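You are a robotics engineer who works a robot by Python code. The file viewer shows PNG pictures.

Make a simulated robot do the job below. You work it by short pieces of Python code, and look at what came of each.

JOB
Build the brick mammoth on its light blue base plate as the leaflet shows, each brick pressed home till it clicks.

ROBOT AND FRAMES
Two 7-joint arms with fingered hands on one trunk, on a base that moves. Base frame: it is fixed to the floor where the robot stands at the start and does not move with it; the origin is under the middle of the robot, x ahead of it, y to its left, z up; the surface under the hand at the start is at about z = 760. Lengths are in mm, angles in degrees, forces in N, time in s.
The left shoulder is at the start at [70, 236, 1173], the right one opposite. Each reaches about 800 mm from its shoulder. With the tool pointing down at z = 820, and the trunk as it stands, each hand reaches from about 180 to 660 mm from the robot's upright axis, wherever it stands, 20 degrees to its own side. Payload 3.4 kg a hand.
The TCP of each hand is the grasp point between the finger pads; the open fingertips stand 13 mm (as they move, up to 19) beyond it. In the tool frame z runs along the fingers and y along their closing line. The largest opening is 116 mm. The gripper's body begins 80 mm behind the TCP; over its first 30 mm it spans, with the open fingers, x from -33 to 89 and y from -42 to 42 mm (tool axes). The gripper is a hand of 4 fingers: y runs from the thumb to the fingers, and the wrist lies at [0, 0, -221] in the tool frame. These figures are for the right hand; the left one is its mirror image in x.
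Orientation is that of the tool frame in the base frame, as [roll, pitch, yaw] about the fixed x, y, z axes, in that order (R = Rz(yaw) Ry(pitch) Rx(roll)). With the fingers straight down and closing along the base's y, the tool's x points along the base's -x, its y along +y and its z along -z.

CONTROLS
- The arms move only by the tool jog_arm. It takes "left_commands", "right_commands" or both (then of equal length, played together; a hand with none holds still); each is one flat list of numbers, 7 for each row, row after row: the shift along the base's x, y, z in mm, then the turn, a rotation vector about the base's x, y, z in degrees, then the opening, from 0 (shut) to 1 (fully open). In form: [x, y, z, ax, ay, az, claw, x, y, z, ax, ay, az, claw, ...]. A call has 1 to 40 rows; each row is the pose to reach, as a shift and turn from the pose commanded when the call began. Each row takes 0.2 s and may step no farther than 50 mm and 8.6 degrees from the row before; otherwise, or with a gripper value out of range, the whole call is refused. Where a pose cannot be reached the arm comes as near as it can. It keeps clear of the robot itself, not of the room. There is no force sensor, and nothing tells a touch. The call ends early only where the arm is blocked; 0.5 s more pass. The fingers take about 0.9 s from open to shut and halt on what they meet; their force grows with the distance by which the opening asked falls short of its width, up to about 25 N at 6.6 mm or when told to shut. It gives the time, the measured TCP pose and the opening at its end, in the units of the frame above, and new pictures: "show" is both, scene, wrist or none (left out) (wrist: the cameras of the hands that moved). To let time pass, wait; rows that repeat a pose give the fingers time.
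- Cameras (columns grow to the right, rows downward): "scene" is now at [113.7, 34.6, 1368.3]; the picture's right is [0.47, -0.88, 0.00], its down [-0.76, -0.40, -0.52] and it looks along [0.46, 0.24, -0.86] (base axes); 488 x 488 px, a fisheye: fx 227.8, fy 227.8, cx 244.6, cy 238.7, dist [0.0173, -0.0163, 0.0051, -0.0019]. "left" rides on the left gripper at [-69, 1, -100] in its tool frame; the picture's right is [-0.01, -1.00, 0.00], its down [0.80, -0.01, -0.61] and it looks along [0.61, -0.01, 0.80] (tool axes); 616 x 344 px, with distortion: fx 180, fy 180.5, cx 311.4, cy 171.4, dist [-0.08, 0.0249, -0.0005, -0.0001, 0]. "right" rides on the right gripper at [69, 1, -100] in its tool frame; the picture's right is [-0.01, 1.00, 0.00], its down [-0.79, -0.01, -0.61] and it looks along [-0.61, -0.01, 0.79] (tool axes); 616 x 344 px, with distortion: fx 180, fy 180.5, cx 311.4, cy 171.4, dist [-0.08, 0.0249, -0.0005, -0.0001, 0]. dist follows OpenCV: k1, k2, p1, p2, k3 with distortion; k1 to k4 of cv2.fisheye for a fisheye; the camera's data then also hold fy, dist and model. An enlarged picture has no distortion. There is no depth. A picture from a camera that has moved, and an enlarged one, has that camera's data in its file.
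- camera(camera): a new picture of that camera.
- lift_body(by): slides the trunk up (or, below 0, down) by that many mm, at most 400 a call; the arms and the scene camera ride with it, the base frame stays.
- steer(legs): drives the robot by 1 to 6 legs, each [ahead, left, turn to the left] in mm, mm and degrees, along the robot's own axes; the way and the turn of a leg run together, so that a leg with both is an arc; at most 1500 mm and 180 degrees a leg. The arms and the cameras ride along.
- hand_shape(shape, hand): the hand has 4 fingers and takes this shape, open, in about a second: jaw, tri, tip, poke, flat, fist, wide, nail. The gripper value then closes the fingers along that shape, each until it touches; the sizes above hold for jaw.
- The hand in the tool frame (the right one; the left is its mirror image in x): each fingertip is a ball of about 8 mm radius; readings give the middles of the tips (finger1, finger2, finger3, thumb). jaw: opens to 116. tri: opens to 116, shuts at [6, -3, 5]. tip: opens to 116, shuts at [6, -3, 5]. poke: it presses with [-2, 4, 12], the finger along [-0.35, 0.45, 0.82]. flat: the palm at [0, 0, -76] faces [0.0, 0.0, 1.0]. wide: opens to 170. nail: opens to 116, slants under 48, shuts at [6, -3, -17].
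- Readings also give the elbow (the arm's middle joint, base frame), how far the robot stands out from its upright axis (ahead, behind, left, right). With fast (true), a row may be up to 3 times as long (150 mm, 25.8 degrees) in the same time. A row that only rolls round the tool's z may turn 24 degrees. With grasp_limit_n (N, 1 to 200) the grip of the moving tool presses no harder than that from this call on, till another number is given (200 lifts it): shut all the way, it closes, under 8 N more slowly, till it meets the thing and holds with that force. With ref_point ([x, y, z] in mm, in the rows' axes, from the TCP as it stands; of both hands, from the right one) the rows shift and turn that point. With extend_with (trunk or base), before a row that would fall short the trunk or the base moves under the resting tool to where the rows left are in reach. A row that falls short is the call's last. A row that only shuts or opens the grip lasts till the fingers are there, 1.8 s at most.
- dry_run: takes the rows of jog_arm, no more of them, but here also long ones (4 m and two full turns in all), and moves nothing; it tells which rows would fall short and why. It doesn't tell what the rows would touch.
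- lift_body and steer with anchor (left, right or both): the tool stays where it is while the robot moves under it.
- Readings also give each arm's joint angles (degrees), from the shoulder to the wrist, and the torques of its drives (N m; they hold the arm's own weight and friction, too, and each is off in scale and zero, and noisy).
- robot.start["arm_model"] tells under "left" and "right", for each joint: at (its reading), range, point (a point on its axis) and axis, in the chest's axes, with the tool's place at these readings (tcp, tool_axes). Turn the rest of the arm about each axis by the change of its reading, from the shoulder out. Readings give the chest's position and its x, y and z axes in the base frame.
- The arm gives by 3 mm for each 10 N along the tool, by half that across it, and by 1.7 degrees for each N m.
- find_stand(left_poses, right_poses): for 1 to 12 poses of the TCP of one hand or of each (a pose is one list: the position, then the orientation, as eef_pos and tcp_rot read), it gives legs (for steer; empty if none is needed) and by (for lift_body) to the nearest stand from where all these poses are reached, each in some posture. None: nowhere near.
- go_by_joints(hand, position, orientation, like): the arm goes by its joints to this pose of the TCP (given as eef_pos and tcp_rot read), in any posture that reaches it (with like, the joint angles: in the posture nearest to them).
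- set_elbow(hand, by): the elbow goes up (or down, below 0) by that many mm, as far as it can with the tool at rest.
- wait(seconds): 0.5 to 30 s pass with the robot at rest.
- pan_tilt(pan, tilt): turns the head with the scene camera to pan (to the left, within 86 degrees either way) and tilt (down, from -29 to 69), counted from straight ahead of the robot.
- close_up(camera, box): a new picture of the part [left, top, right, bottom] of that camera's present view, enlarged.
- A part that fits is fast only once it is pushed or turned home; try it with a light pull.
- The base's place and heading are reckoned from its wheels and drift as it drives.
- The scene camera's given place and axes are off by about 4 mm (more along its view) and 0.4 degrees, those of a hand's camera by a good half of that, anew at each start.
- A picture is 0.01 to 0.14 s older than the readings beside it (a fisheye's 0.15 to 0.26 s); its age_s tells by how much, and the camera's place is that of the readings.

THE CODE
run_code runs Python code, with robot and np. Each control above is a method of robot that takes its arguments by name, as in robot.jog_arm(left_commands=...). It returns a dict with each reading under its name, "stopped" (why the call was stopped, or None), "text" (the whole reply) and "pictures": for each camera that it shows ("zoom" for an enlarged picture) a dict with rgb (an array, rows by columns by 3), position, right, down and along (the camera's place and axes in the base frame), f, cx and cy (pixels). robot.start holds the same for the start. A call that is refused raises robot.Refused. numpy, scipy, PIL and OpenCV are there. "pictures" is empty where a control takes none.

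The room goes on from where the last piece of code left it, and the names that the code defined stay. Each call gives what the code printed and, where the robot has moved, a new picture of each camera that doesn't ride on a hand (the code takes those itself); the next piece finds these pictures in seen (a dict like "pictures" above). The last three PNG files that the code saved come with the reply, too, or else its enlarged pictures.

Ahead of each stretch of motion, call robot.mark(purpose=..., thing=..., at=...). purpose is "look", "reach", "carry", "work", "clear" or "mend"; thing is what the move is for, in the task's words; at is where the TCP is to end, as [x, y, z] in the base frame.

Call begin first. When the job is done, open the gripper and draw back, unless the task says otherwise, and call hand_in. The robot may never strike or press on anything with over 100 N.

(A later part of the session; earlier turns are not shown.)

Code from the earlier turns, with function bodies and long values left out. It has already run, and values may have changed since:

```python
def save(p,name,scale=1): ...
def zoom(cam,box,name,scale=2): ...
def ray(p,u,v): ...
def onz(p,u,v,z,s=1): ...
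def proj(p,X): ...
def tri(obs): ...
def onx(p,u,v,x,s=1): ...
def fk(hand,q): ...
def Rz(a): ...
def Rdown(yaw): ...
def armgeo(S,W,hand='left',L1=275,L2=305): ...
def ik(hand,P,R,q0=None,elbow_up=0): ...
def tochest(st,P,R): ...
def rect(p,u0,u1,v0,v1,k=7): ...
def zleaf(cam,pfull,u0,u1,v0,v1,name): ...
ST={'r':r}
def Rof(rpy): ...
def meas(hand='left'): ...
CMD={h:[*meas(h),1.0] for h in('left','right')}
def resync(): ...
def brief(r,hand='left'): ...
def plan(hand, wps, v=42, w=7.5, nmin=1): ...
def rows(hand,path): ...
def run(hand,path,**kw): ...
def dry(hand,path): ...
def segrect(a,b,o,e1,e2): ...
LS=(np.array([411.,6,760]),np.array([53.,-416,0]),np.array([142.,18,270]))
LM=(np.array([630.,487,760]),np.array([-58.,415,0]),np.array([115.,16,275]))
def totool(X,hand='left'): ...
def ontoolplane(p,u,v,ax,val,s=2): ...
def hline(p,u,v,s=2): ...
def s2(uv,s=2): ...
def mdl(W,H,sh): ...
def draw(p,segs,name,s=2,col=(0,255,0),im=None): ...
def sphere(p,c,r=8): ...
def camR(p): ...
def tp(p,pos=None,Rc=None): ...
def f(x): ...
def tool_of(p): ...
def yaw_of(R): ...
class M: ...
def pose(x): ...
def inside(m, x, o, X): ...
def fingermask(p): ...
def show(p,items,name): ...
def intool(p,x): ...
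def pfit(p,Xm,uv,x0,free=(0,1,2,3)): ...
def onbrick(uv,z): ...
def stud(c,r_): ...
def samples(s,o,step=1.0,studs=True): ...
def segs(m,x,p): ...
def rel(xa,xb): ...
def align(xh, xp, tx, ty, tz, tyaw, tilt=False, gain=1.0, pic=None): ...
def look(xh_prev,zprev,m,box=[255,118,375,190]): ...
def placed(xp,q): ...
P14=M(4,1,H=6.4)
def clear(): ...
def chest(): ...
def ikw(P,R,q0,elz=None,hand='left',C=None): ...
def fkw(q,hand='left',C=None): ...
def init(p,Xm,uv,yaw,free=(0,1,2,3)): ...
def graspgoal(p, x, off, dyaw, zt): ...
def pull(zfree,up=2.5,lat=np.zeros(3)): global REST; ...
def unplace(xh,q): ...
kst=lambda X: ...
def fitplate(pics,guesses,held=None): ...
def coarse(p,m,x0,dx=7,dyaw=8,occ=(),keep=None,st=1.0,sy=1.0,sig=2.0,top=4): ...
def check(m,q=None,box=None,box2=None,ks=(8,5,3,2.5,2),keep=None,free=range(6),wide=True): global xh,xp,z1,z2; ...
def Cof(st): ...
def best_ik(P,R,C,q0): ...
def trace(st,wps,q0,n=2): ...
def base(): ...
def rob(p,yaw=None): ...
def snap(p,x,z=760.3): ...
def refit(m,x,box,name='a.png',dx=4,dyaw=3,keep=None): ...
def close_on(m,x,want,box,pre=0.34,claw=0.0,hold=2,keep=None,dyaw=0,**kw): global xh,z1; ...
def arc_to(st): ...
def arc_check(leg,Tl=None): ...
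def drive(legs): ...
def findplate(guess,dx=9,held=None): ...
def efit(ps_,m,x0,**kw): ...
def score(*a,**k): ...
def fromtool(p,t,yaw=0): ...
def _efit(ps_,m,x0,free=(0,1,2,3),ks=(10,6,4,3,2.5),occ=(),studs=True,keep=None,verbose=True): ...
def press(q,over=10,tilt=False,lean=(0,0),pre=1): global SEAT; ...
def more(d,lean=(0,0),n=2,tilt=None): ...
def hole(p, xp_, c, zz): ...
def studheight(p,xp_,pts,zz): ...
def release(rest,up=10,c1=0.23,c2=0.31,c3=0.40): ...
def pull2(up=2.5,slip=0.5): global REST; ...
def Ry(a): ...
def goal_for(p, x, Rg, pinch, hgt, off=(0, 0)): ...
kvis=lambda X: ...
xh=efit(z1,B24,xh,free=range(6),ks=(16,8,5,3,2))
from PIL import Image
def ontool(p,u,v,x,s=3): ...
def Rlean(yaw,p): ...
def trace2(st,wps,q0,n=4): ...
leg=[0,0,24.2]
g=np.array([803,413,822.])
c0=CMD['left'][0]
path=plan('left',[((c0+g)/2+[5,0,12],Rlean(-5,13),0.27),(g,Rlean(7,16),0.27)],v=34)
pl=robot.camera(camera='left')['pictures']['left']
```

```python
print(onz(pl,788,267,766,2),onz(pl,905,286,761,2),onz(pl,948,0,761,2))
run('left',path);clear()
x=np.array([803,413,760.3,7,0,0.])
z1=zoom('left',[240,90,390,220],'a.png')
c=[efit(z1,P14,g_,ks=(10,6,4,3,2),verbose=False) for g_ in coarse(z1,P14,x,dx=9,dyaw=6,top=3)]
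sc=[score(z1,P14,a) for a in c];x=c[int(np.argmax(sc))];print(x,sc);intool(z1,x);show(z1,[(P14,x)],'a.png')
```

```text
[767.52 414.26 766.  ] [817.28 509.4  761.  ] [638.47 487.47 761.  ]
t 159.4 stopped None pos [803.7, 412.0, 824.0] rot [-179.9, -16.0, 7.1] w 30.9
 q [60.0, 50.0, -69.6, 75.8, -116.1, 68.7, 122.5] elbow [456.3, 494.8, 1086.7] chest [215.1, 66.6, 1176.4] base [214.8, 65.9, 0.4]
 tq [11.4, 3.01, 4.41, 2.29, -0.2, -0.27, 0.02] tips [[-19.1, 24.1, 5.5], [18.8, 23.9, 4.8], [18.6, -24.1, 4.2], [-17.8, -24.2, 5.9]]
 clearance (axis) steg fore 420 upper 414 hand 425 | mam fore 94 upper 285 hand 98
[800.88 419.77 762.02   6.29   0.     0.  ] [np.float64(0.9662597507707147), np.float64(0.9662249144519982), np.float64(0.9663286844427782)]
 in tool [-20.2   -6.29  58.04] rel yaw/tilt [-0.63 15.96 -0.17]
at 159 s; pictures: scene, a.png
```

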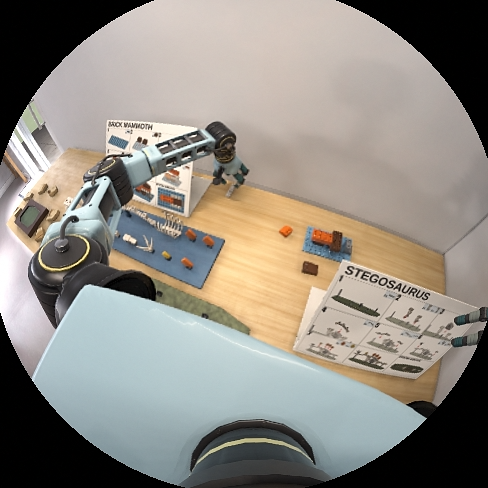

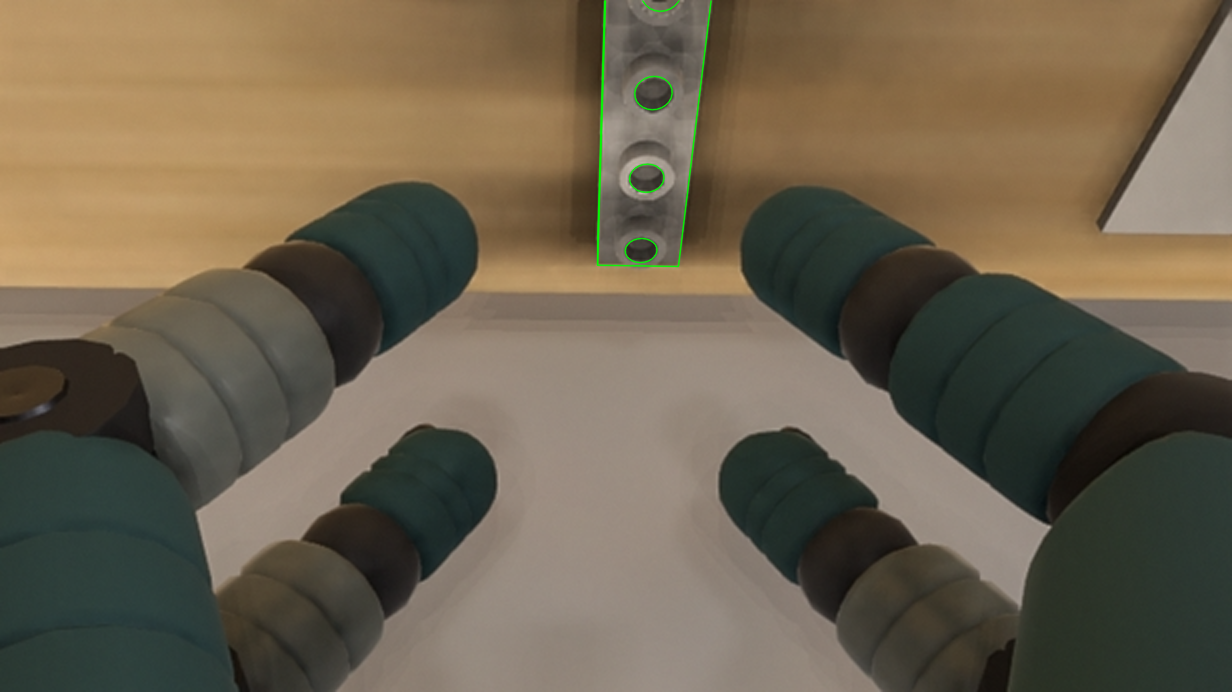

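```python
z1,x=refit(P14,x,[250,55,390,150])
Pt,Rt=tool_of(z1);print('tool',Pt,'cmd',CMD['left'][0],'yaw',yaw_of(Rt))
Rg=Rlean(7+x[3]-yaw_of(Rt),16)
PIN=(-18.7,0,4.7)
g=goal_for(z1,x,Rg,PIN,8+3,off=(-10.5,0));print(g)
robot.mark(purpose='reach',thing='first white 1x4 plate (tusk)',at=[float(v) for v in g-[0,0,3]])
path=plan('left',[(g+[0,0,18],Rg,0.27),(g,Rg,0.27)],v=16)
run('left',path)
TB=[255,85,370,185]
z1,x=refit(P14,x,TB)
Pt,Rt=tool_of(z1);print('ball centre',Pt+Rt@np.array(PIN),(Pt+Rt@np.array(PIN)-x[:3])@Rz(x[3]))
```

```text
part [801.7  419.95 761.31   6.24   0.     0.  ] [0.92 0.92 0.92]
 in tool [-19.59  -6.36  58.95] rel yaw/tilt [-0.68 15.96 -0.17]
tool [805.1  413.78 823.36] cmd [803. 413. 822.] yaw 6.922978032576897
[805.74 419.86 780.62]
t 160.5 stopped None pos [806.8, 419.0, 782.8] rot [-179.8, -16.0, 6.4] w 30.9
 q [57.0, 47.1, -70.4, 69.3, -117.0, 63.1, 119.5] elbow [457.8, 487.3, 1071.4] chest [215.3, 66.6, 1176.4] base [214.8, 65.9, 0.4]
 tq [11.29, 2.45, 4.02, 2.05, -0.23, -0.32, 0.03] tips [[-19.1, 24.1, 5.5], [18.8, 23.9, 4.8], [18.6, -24.1, 4.2], [-17.8, -24.2, 5.9]]
part [801.72 419.18 760.6    6.25   0.     0.  ] [0.91 0.91 0.91]
 in tool [-11.74   0.37  18.42] rel yaw/tilt [-0.14 15.95 -0.31]
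ball centre [791.29 418.31 771.89] [-10.46   0.27  11.28]
at 161 s; pictures: scene, a.png
```

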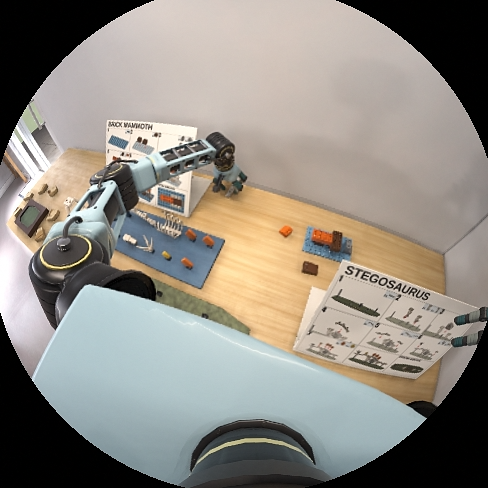

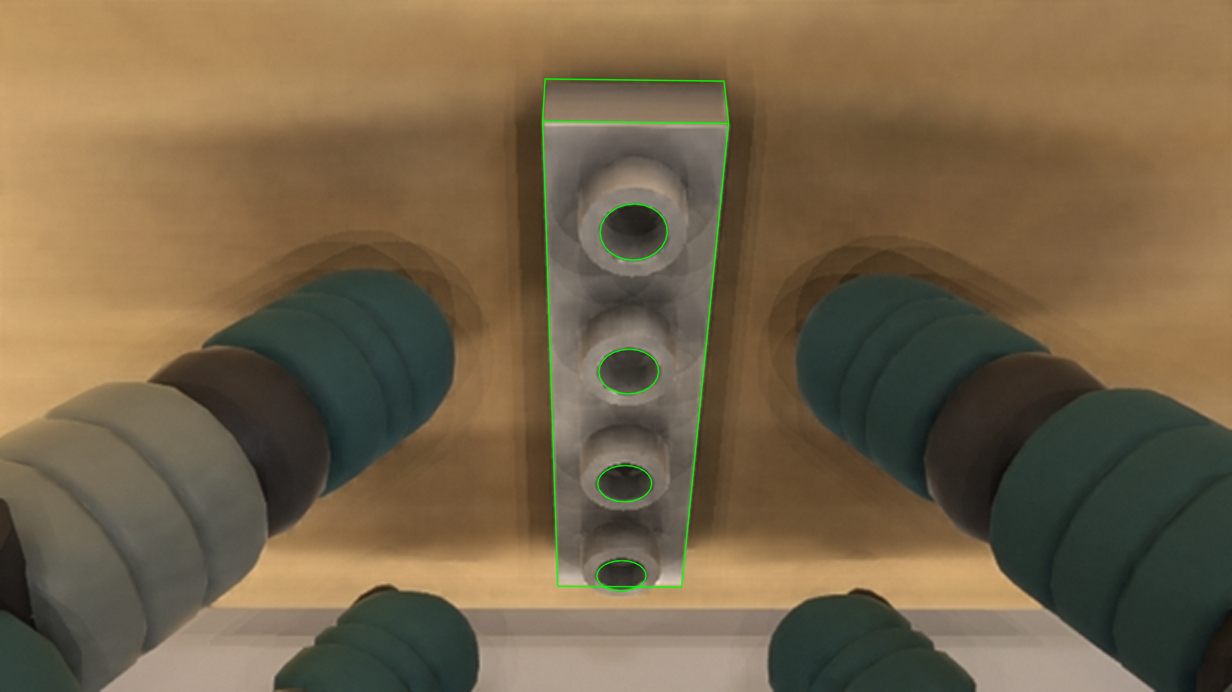

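```python
from scipy.optimize import least_squares
from scipy.ndimage import map_coordinates,gaussian_filter
def ballfit(p,c0,angs,R=8.,span=14):
    im=p['rgb'].astype(float);gm=gaussian_filter((im[...,1]-im[...,0])/(im.sum(2)+20),0.8)
    c=np.array(c0,float);o=np.array(p['position'])
    for it in range(3):
        d=c-o;D=np.linalg.norm(d);d/=D;e1=p['right']-d*(d@p['right']);e1/=np.linalg.norm(e1);e2=np.cross(d,e1)
        uvc=proj(p,c[None])[0];pts=[]
        for a in np.radians(angs):
            uv=proj(p,(c+R*(np.cos(a)*e1+np.sin(a)*e2))[None])[0];n=(uv-uvc)/np.linalg.norm(uv-uvc)
            s=np.arange(-span,span,.25);P=uv+s[:,None]*n;v=map_coordinates(gm,[P[:,1],P[:,0]],order=1,mode='nearest');k=np.argmin(np.gradient(v));pts.append(P[k])
        pts=np.array(pts);rays=ray(p,pts[:,0],pts[:,1]);rays/=np.linalg.norm(rays,axis=1,keepdims=True)
        f=lambda c:np.linalg.norm(np.cross(rays,c-o),axis=1)-R
        s=least_squares(f,c,loss='soft_l1',f_scale=.1);c=s.x
    return c,np.abs(s.fun).mean()
for sgn,angs in((1,np.arange(-110,25,6)),(-1,np.arange(-205,-70,6))):
    for R_ in(7.5,8,8.5):
        c,e=ballfit(z1,Pt+Rt@np.array([-19,sgn*24,5]),angs,R_);print(R_,'tool',(c-Pt)@Rt,'vs part',(c-x[:3])@Rz(x[3]),'err %.2f'%e)
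```

```text
7.5 tool [-19.77  24.09   2.76] vs part [-11.93 -23.83  12.73] err 0.06
8 tool [-16.56  25.48   9.29] vs part [ -7.04 -25.17   7.33] err 0.06
8.5 tool [-13.46  26.81  15.58] vs part [ -2.33 -26.46   2.12] err 0.06
7.5 tool [-20.34 -22.5    1.54] vs part [-12.99  22.75  13.99] err 0.06
8 tool [-16.93 -24.2    8.55] vs part [-7.79 24.5   8.19] err 0.07
8.5 tool [-13.59 -25.89  15.39] vs part [-2.72 26.24  2.54] err 0.07
at 161 s; pictures: none, as the robot has not moved
```

```python
g=CMD['left'][0]+Rz(x[3])@np.array([0,-0.3,-3.7]);Rg=CMD['left'][1]
r=run('left',[(g,Rg,0.22),(g,Rg,0.),(g,Rg,0.),(g,Rg,0.)],grasp_limit_n=12)
def fitheld(m,x,box,name='a.png'):
    global z1,xh
    z=zoom('left',box,name)
    c=[efit(z,m,a,free=range(6),ks=k,verbose=False) for a in [x]+coarse(z,m,x,dx=3,dyaw=3,st=.7,sig=3,top=2) for k in((24,14,8,4,3,2),(10,6,4,3,2))]
    sc=[score(z,m,a) for a in c];xh=c[int(np.argmax(sc))];z1=z
    print('part',xh,np.array(sc));intool(z,xh);show(z,[(m,xh)],name)
    Pt,Rt=tool_of(z);t,R=pose(xh);print(' near ball in part',(Pt+Rt@np.array([-19,0,4.4])-t)@R,'far',(Pt+Rt@np.array([19,0,4.4])-t)@R)
TB=[255,85,375,200]
fitheld(P14,x,TB)
```

```text
t 162.1 stopped None pos [805.7, 417.4, 779.8] rot [-179.8, -16.0, 6.4] w 5.8
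 q [56.8, 46.6, -70.5, 68.6, -117.1, 62.8, 119.4] elbow [459.2, 483.4, 1071.5] chest [214.6, 66.1, 1176.4] base [214.8, 65.9, 0.4]
 tq [10.55, 2.34, 2.98, 0.98, -0.16, -0.19, -0.05] tips [[-18.4, 15.6, 4.1], [19.2, 6.8, 5.4], [19.0, -7.8, 5.3], [-18.2, -11.2, 5.2]]
part [802.09 416.36 760.98   9.15   0.02  -0.57] [0.87 0.5  0.87 0.88 0.87 0.87]
 in tool [-10.35   1.93  15.22] rel yaw/tilt [ 2.65 15.33 -0.14]
 near ball in part [-11.1    2.42   8.15] far [25.5   0.73 18.2 ]
at 162 s; pictures: scene, a.png
```

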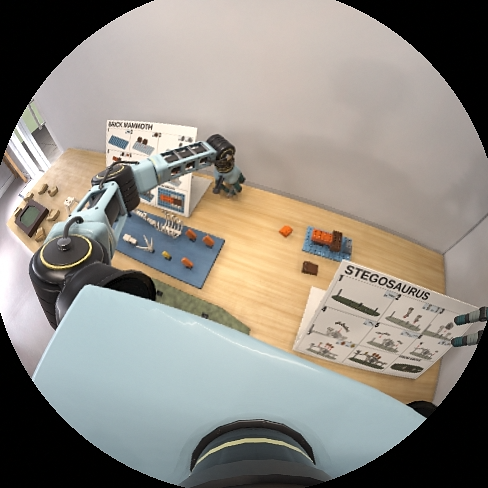

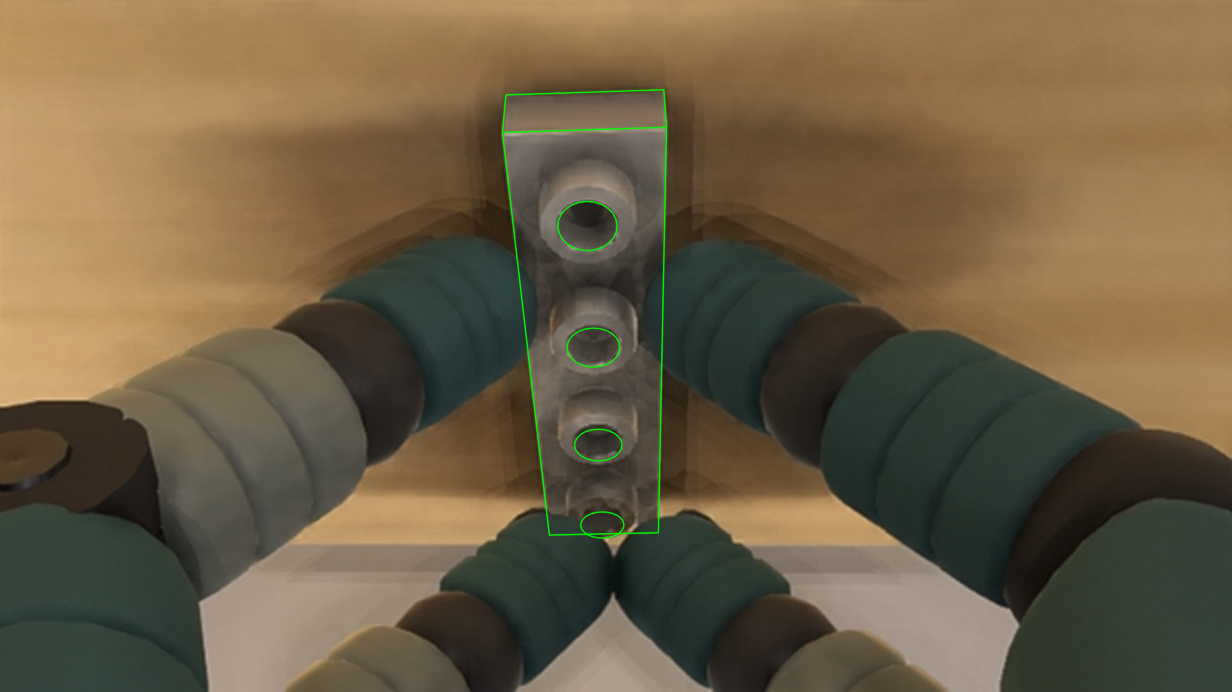

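```python
robot.mark(purpose='carry',thing='first white 1x4 plate (tusk)',at=[779,8,822])
g,Rg,_=CMD['left'];g=g.copy()
run('left',[(g+[0,0,5],Rg,0.),(g+[-1,0,14],Rg,0.),(g+[-4,-1,26],Rg,0.)])
_,x0=look(xh,z1,P14,TB);fitheld(P14,x0,TB)
```

```text
t 163.4 stopped None pos [801.5, 416.6, 802.2] rot [-179.7, -16.0, 6.4] w 0.2
 q [57.8, 49.6, -69.7, 74.0, -116.8, 65.8, 121.2] elbow [454.1, 497.0, 1082.4] chest [215.2, 66.6, 1176.4] base [214.8, 65.9, 0.4]
 tq [11.79, 3.3, 4.47, 1.77, -0.08, -0.16, -0.06] tips [[-19.0, 9.5, 4.9], [19.1, 6.9, 6.1], [18.8, -7.5, 6.4], [-17.5, -5.1, 4.5]]
part [802.22 418.14 777.91   9.46   2.   -29.36] [0.44 0.37 0.62 0.39 0.56 0.46]
 in tool [-6.91  0.61 23.02] rel yaw/tilt [  3.42 -13.14   3.31]
 near ball in part [-7.43  2.13 20.82] far [29.5  -0.08 12.17]
at 163 s; pictures: scene, a.png
```

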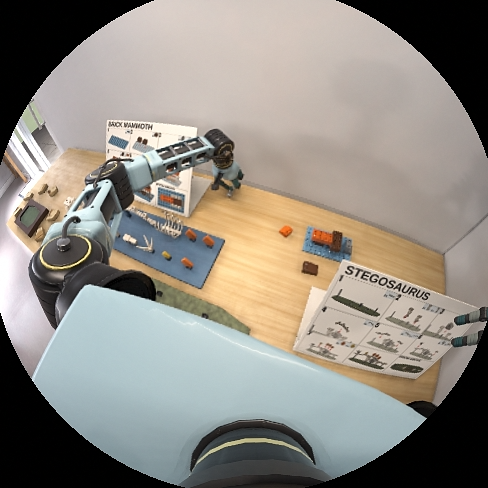

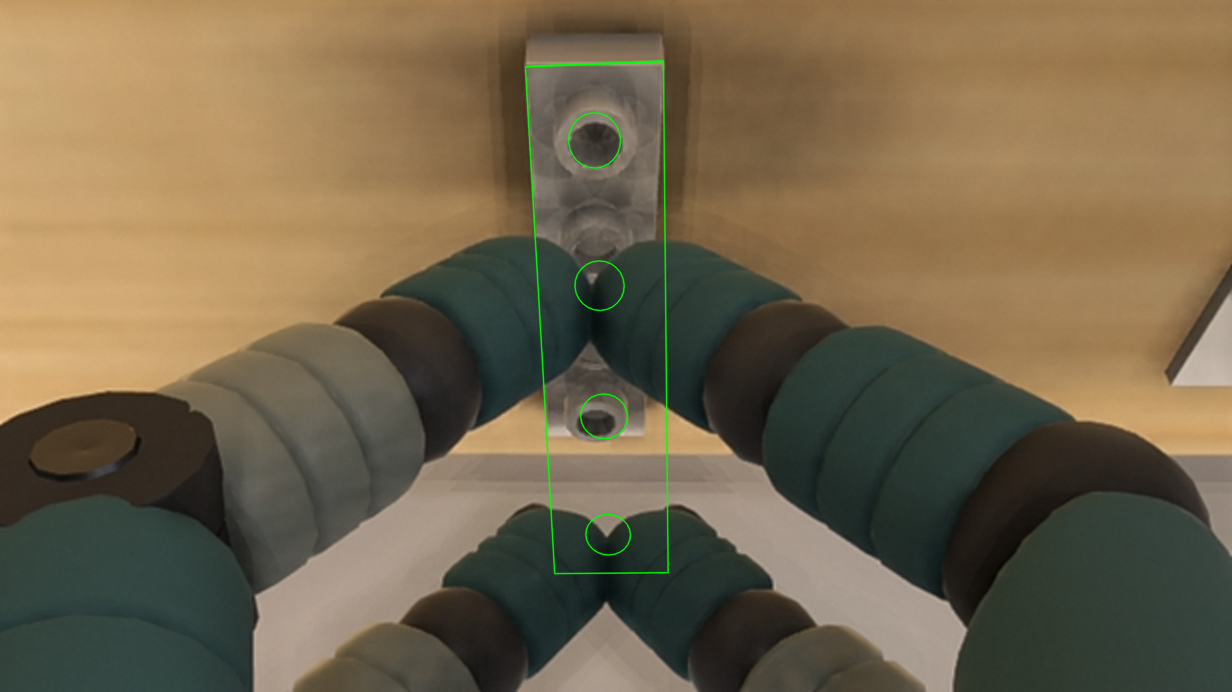

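```python
x=np.array([802,417,760.6,9,0,0.]);z1,x=refit(P14,x,TB)
zoom('left',[275,155,345,200],'b.png')
zs=zoom('scene',[205,165,255,215],'c.png')
```

```text
part [803.99 417.02 760.31   7.2    0.     0.  ] [0.87 0.87 0.87]
 in tool [-10.22   2.    40.37] rel yaw/tilt [ 0.74 16.07 -0.25]
at 163 s; pictures: a.png, b.png, c.png
```

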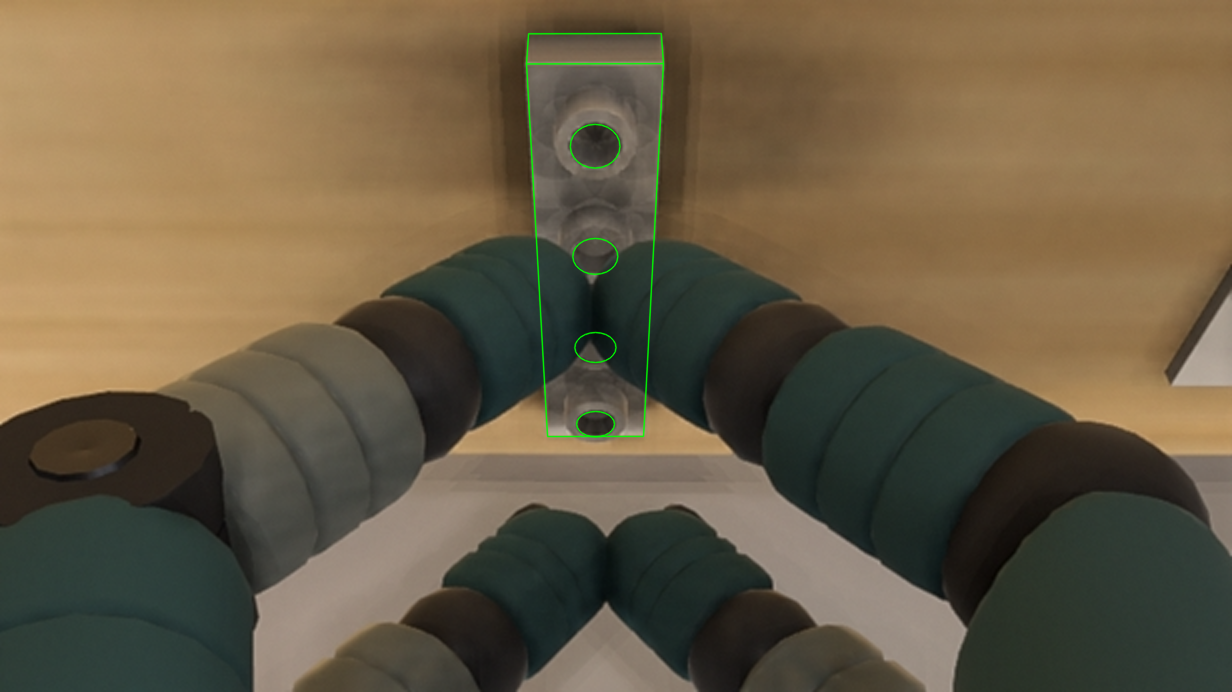

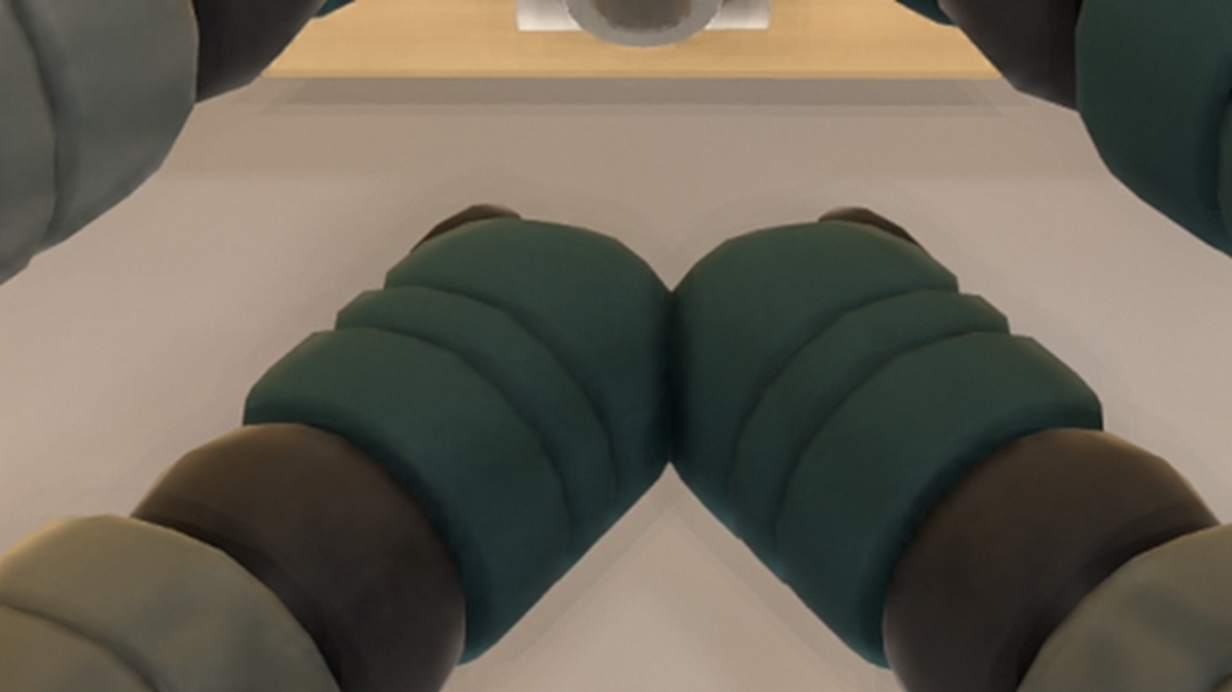

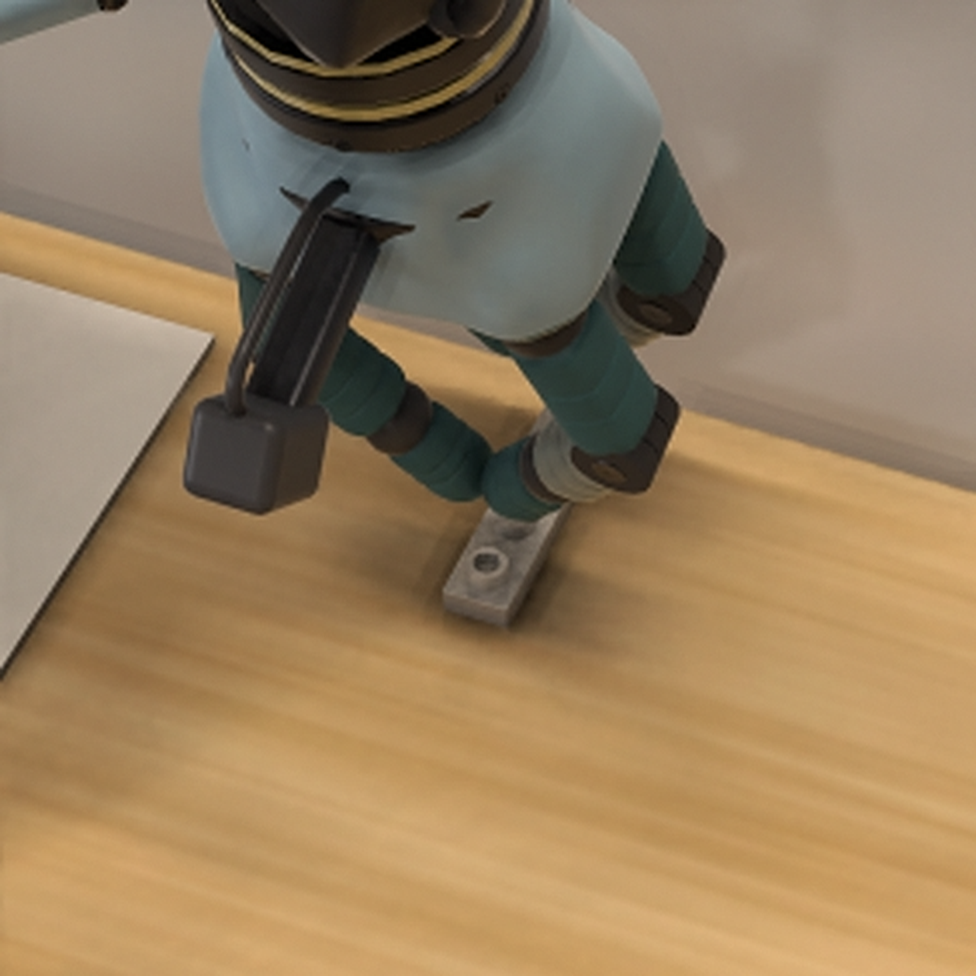

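```python
robot.mark(purpose='mend',thing='first white 1x4 plate (tusk): grip anew with the nails',at=[805,417,775])
r=robot.hand_shape(shape='nail',hand='left');ST['r']=r;print(r['text'][:900]);CMD['left'][2]=1.
g,Rg,_=CMD['left'];g=g.copy()
r=run('left',[(g+[2,0,-2],Rg,0.6),(g+[4,0,-4],Rg,0.24),(g+[4,0,-4],Rg,0.24)])
pl=robot.camera(camera='left')['pictures']['left'];Image.fromarray(pl['rgb']).resize((1232,688),Image.LANCZOS).save('l.png')
z1=zoom('left',[225,85,405,235],'a.png')
zs=zoom('scene',[205,165,255,215],'c.png')
```

```text
time_s: 164.3
left_eef_pos: [801.4, 416.7, 802.2]
left_tcp_rot: [-179.7, -16.0, 6.4]
left_width: 114.4
left_shape: nail
left_fingertips: [[-19.5, 63.5, 5.6], [18.6, 60.5, 6.1], [18.9, -60.1, 7.7], [-18.0, -62.1, 5.7]]
left_joint angles: [57.8, 49.6, -69.7, 74.0, -116.8, 65.8, 121.1]
left_joint torques: [11.6, 2.78, 4.38, 2.02, -0.14, -0.26, -0.03]
left_elbow: [454.1, 497.0, 1082.4]
right_eef_pos: [473.5, -261.1, 1114.0]
right_tcp_rot: [179.9, 0.1, -179.6]
right_width: 116.2
right_shape: jaw
right_fingertips: [[18.0, 66.1, 4.7], [-19.3, 65.9, 5.8], [-19.1, -66.4, 5.1], [19.0, -66.2, 5.7]]
right_joint angles: [92.8, 97.5, -53.5, 137.9, 120.9, -115.2, -42.7]
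right_joint torques: [2.37, 0.03, 4.33, -2.27, 0.03, -0.09, -0.05]
right_elbow: [271.5, -443.5, 1196.3]
trunk travel left (down, up): [-683.0, 257.0]
robot x, y, heading: [214.8, 65.9, 0.4]
stands out: [627.0, 263.0, 496.0, 578.0]
chest
t 165.4 stopped None pos [804.5, 416.9, 799.4] rot [-179.7, -16.0, 6.4] w 47.2
 q [57.9, 48.5, -69.8, 72.1, -116.8, 65.4, 120.4] elbow [457.9, 489.3, 1076.9] chest [215.2, 66.6, 1176.4] base [214.8, 65.9, 0.4]
 tq [11.75, 2.68, 4.58, 2.0, -0.17, -0.27, 0.01] tips [[-19.4, 29.8, -12.4], [18.9, 30.3, -11.4], [18.7, -30.9, -10.2], [-18.0, -26.8, -15.0]]
at 166 s; pictures: scene, l.png, a.png, c.png
```

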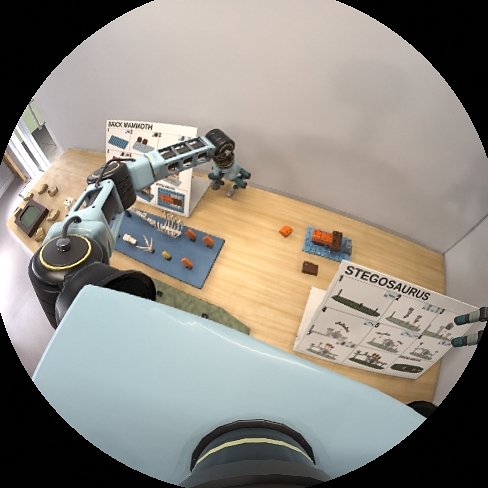

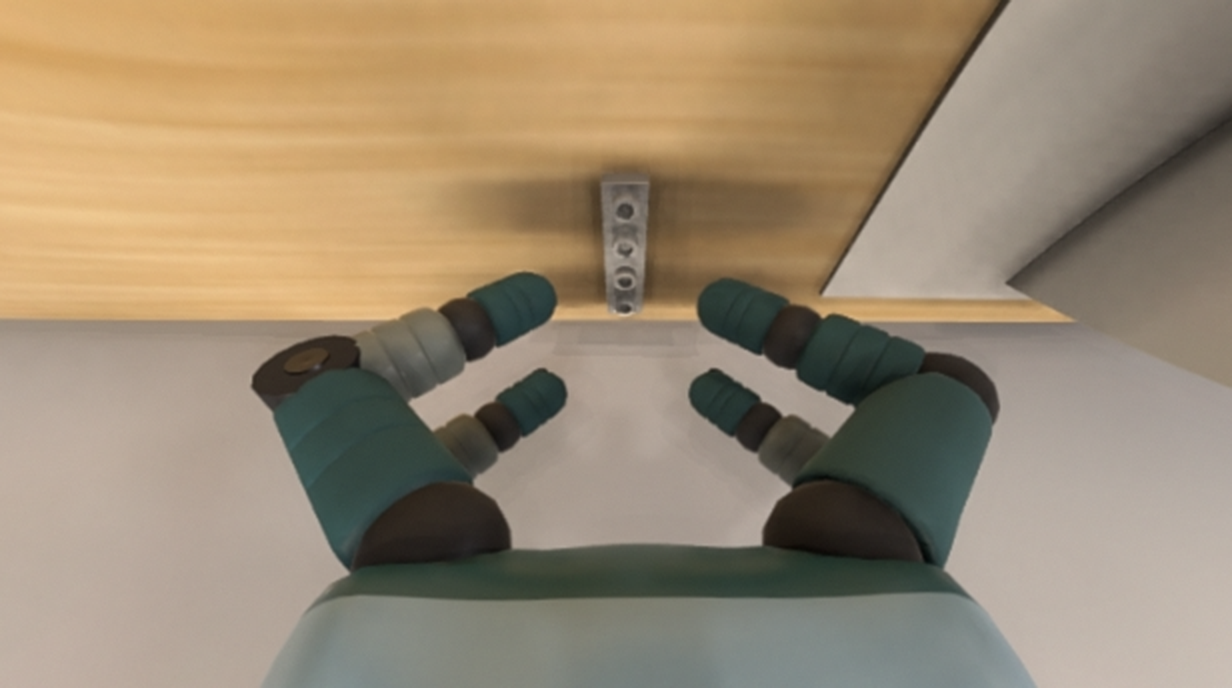

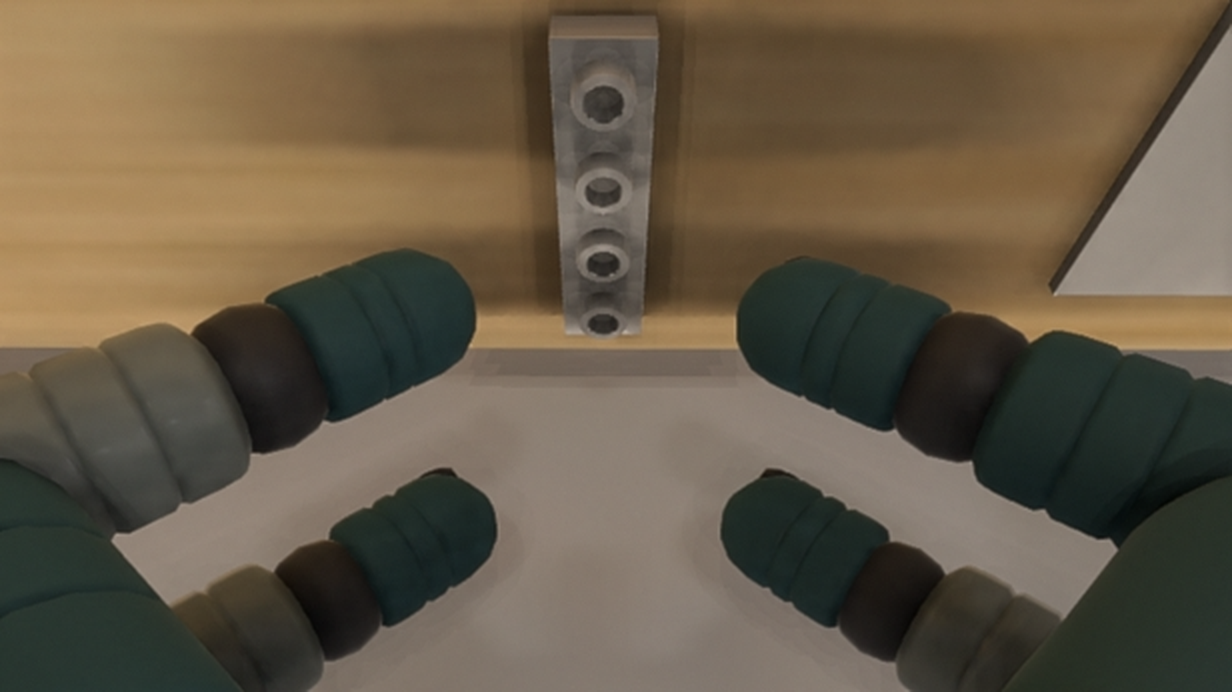

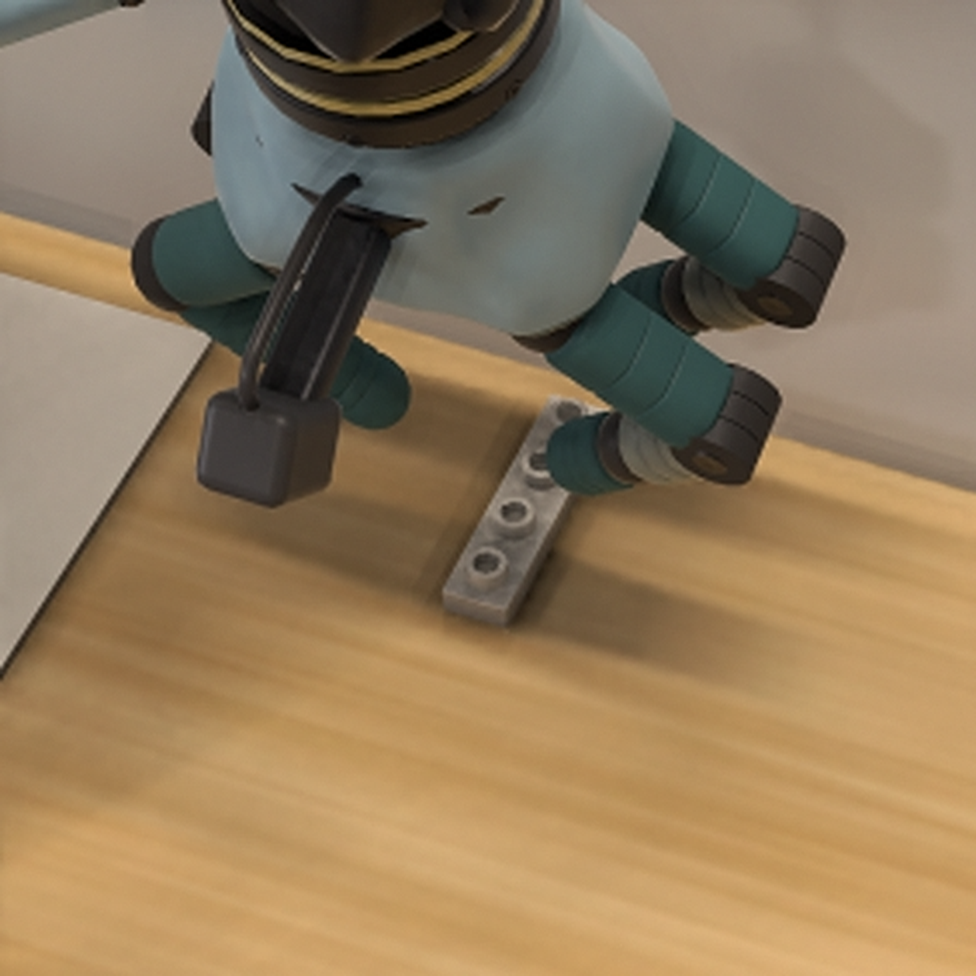

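```python
r=robot.camera(camera='left');print(r.get('left_fingertips'),r.get('left_width'))
z1,x=refit(P14,x,TB)
Pt,Rt=tool_of(z1)
for sgn,angs in((1,np.arange(-100,40,6)),(-1,np.arange(-220,-80,6))):
    c,e=ballfit(z1,Pt+Rt@np.array([-19,sgn*22,-16]),angs,7.66,span=20);print('tool',(c-Pt)@Rt,'vs part',(c-x[:3])@Rz(x[3]),'err %.2f'%e)
```

```text
None None
part [805.05 417.81 760.45   7.34   0.     0.  ] [0.95 0.95 0.95]
 in tool [-13.16   1.42  35.87] rel yaw/tilt [ 0.82 16.02 -0.29]
tool [-19.12  24.99 -17.04] vs part [-20.63 -23.55  49.09] err 0.06
tool [-20.14 -21.88 -20.15] vs part [-21.86  23.33  52.03] err 0.06
at 166 s; pictures: a.png
```

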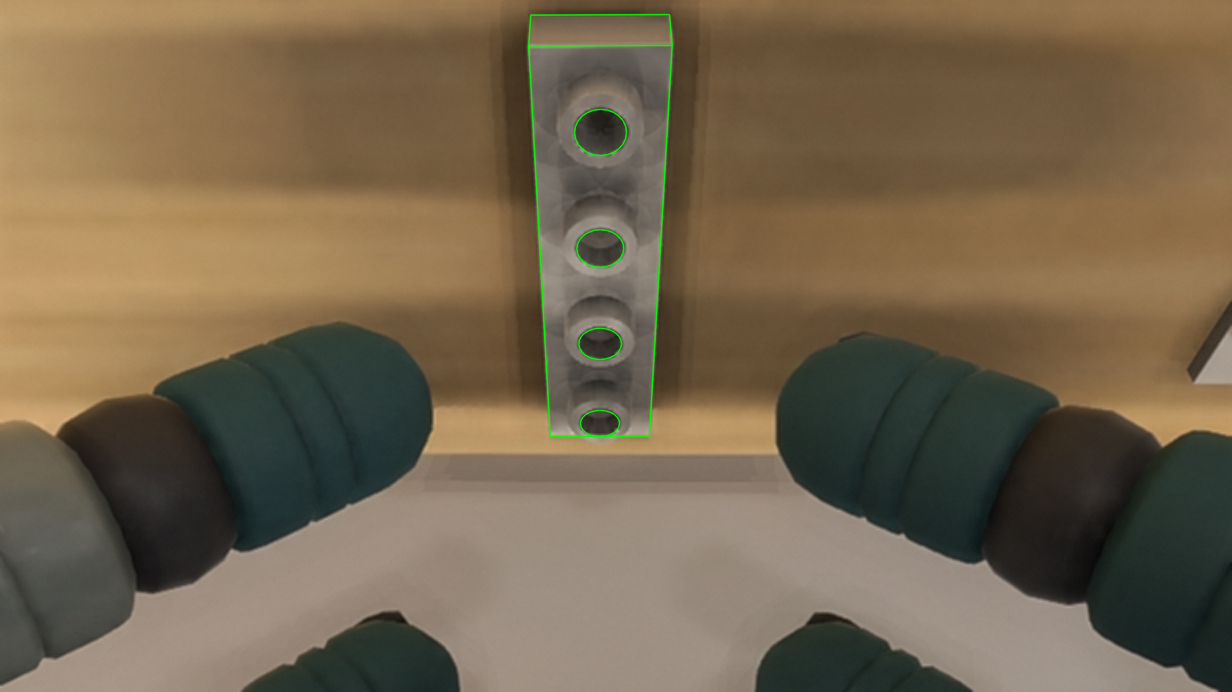

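```python
from scipy.spatial.transform import Rotation as Rot
def Rx(a): return Rot.from_euler('x',a,degrees=True).as_matrix()
Rg=Rlean(yaw_of(CMD['left'][1])+x[3]-yaw_of(Rt),16)@Rx(-1.2)
PIN=(-19,1.4,-17.7)
g=goal_for(z1,x,Rg,PIN,9+3,off=(-10.5,0));print(g)
path=plan('left',[(g+[0,0,14],Rg,0.21),(g,Rg,0.21)],v=14)
run('left',path)
TB=[255,115,375,215]
z1,x=refit(P14,x,TB)
def balls(z1,x,y0=20,z0=-17):
    Pt,Rt=tool_of(z1);o=np.array(z1['position']);out=[]
    for sgn,angs in((1,np.arange(-100,30,6)),(-1,np.arange(-210,-110,6))):
        c,e=ballfit(z1,Pt+Rt@np.array([-19,sgn*y0+1,z0]),angs,7.66,span=20)
        ct=(c-Pt)@Rt;ot=(o-Pt)@Rt;ct2=ot+(ct-ot)*(-19.1-ot[0])/(ct[0]-ot[0]);t,R=pose(x)
        print('tool',ct,'->',ct2,'vs part',(Pt+Rt@ct2-t)@R,'err %.2f'%e);out.append((Pt+Rt@ct2-t)@R)
    return np.array(out)
bb=balls(z1,x)
```

```text
[815.61 419.58 761.  ]
t 167.1 stopped None pos [816.8, 419.1, 760.5] rot [179.2, -16.2, 7.2] w 24.9
 q [55.8, 43.4, -69.9, 62.2, -116.1, 59.9, 116.4] elbow [463.4, 472.4, 1060.5] chest [215.3, 66.6, 1176.4] base [214.8, 65.9, 0.4]
 tq [11.78, 2.24, 4.07, 1.5, -0.17, -0.34, 0.0] tips [[-19.3, 19.5, -17.6], [18.6, 19.6, -18.2], [19.0, -19.9, -17.2], [-18.2, -20.2, -17.8]]
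part [803.32 416.62 760.62   7.18   0.     0.  ] [0.93 0.93 0.93]
 in tool [-13.23   1.88  -4.76] rel yaw/tilt [ 0.06 16.06  0.9 ]
tool [-20.49  19.87 -21.37] -> [-19.1   20.35 -19.15] vs part [ -9.72 -18.23  12.48] err 0.07
tool [-19.66 -19.57 -19.98] -> [-19.1  -19.81 -19.09] vs part [-9.49 21.93 11.82] err 0.06
at 167 s; pictures: scene, a.png
```

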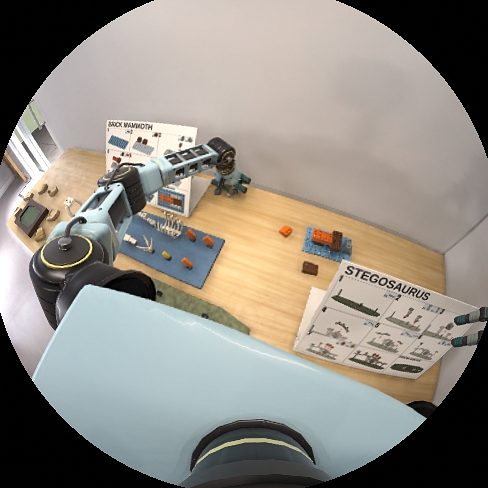

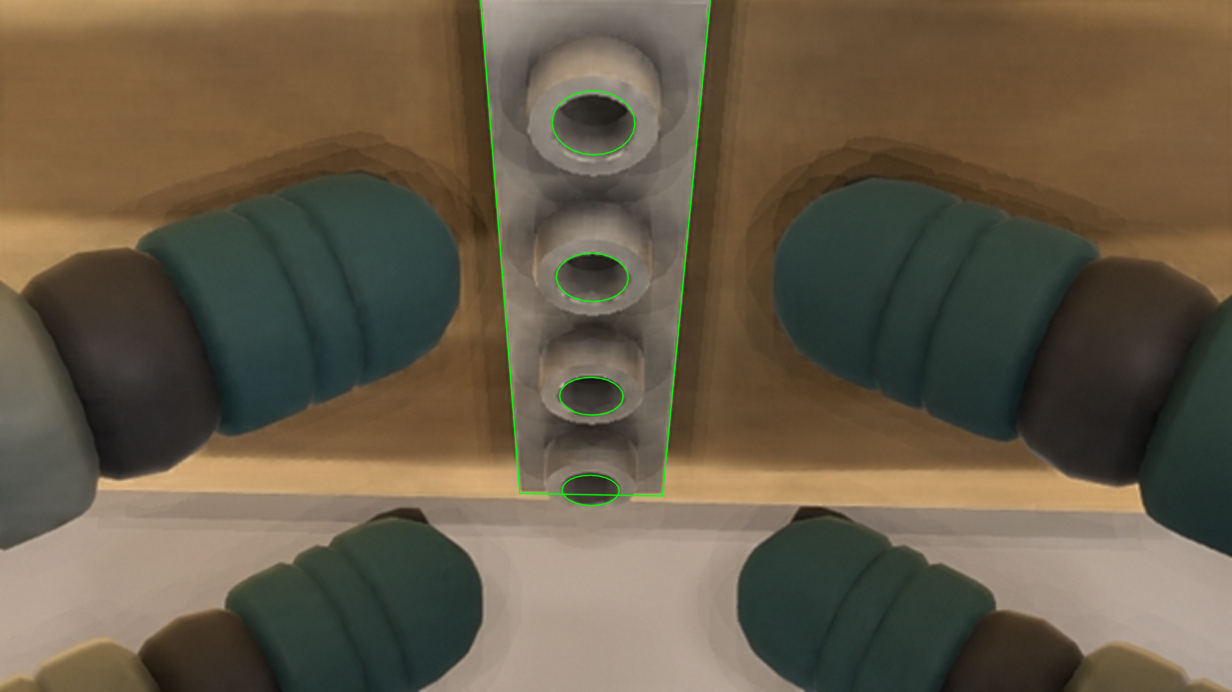

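```python
Rg=CMD['left'][1]@Rx(0.9);PIN=(-19.1,0.5,-19.1)
Pt,Rt=tool_of(z1);w=x[:3]+Rz(x[3])@np.array([-10.5,0,8.1])
g=CMD['left'][0]+(w-(Rt@Rx(0.9))@np.array(PIN))-Pt;print(g-CMD['left'][0])
r=run('left',[(g+[0,0,1.2],Rg,0.21),(g,Rg,0.21),(g,Rg,0.),(g,Rg,0.)],grasp_limit_n=5)
TB=[255,100,375,215]
fitheld(P14,x,TB);bb=balls(z1,xh,15,-19)
```

```text
[-0.73 -1.42 -4.03]
t 168.9 stopped None pos [815.1, 416.9, 758.4] rot [179.8, -16.2, 7.0] w 8.5
 q [55.7, 43.0, -70.3, 62.2, -117.1, 59.7, 117.2] elbow [466.6, 469.6, 1064.1] chest [214.9, 66.4, 1176.4] base [214.8, 65.9, 0.4]
 tq [10.83, 2.3, 3.3, 1.59, -0.22, -0.17, 0.05] tips [[-18.2, 13.7, -18.1], [19.7, 8.1, -17.5], [19.4, -9.2, -17.2], [-18.7, -14.2, -18.3]]
part [803.47 417.33 760.98   7.26  -0.23   0.57] [0.85 0.86 0.85 0.86 0.85 0.86]
 in tool [-11.65   0.69  -7.26] rel yaw/tilt [ 0.38 16.78 -0.01]
 near ball in part [ -3.66   0.71 -13.29] far [32.72  0.47 -2.32]
tool [-21.15  14.1  -22.19] -> [-19.1   14.57 -18.92] vs part [-10.58 -13.82   9.01] err 0.06
tool [-20.74 -12.84 -21.65] -> [-19.1  -13.35 -19.03] vs part [-10.43  14.11   9.12] err 0.05
at 169 s; pictures: scene, a.png
```

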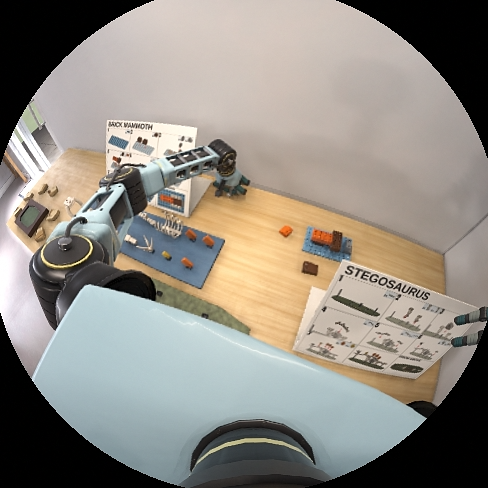

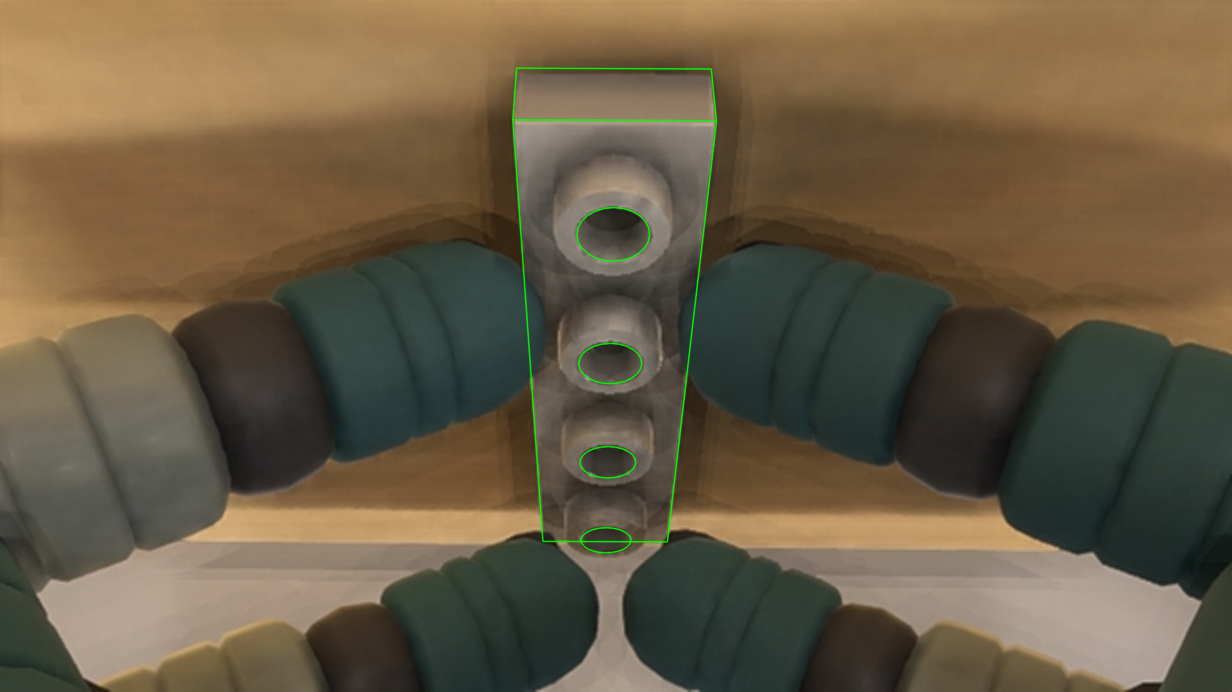

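```python
g,Rg,_=CMD['left'];g=g.copy()
run('left',[(g+[0,0,7],Rg,0.),(g+[0,0,15],Rg,0.)])
_,x0=look(xh,z1,P14,TB);fitheld(P14,x0,TB);bb=balls(z1,xh,15,-19)
```

```text
t 169.9 stopped None pos [813.9, 418.2, 772.3] rot [179.8, -16.3, 7.0] w 0.2
 q [56.5, 44.4, -69.9, 64.7, -117.1, 61.5, 118.0] elbow [464.8, 477.4, 1065.4] chest [215.3, 66.6, 1176.4] base [214.8, 65.9, 0.4]
 tq [12.3, 2.43, 4.17, 1.73, -0.13, -0.22, -0.03] tips [[-18.7, 8.0, -17.5], [18.8, 7.2, -16.9], [18.5, -6.1, -16.1], [-17.8, -7.7, -17.7]]
part [811.27 417.6  767.85   5.46  -3.57  -9.14] [0.45 0.44 0.5  0.48 0.47 0.43]
 in tool [-5.83  0.71  2.44] rel yaw/tilt [-0.94  7.26 -3.7 ]
 near ball in part [-12.83   0.62  -3.55] far [24.86  1.24  1.24]
tool [ -63.22   12.76 -106.14] -> [ -19.1    74.54 -137.57] vs part [-28.85 -83.2  132.21] err 0.01
tool [ -70.34  -10.17 -102.15] -> [  -19.1  -9438.07  -928.96] vs part [-361.45 9354.44 1525.12] err 0.03
at 170 s; pictures: scene, a.png
```

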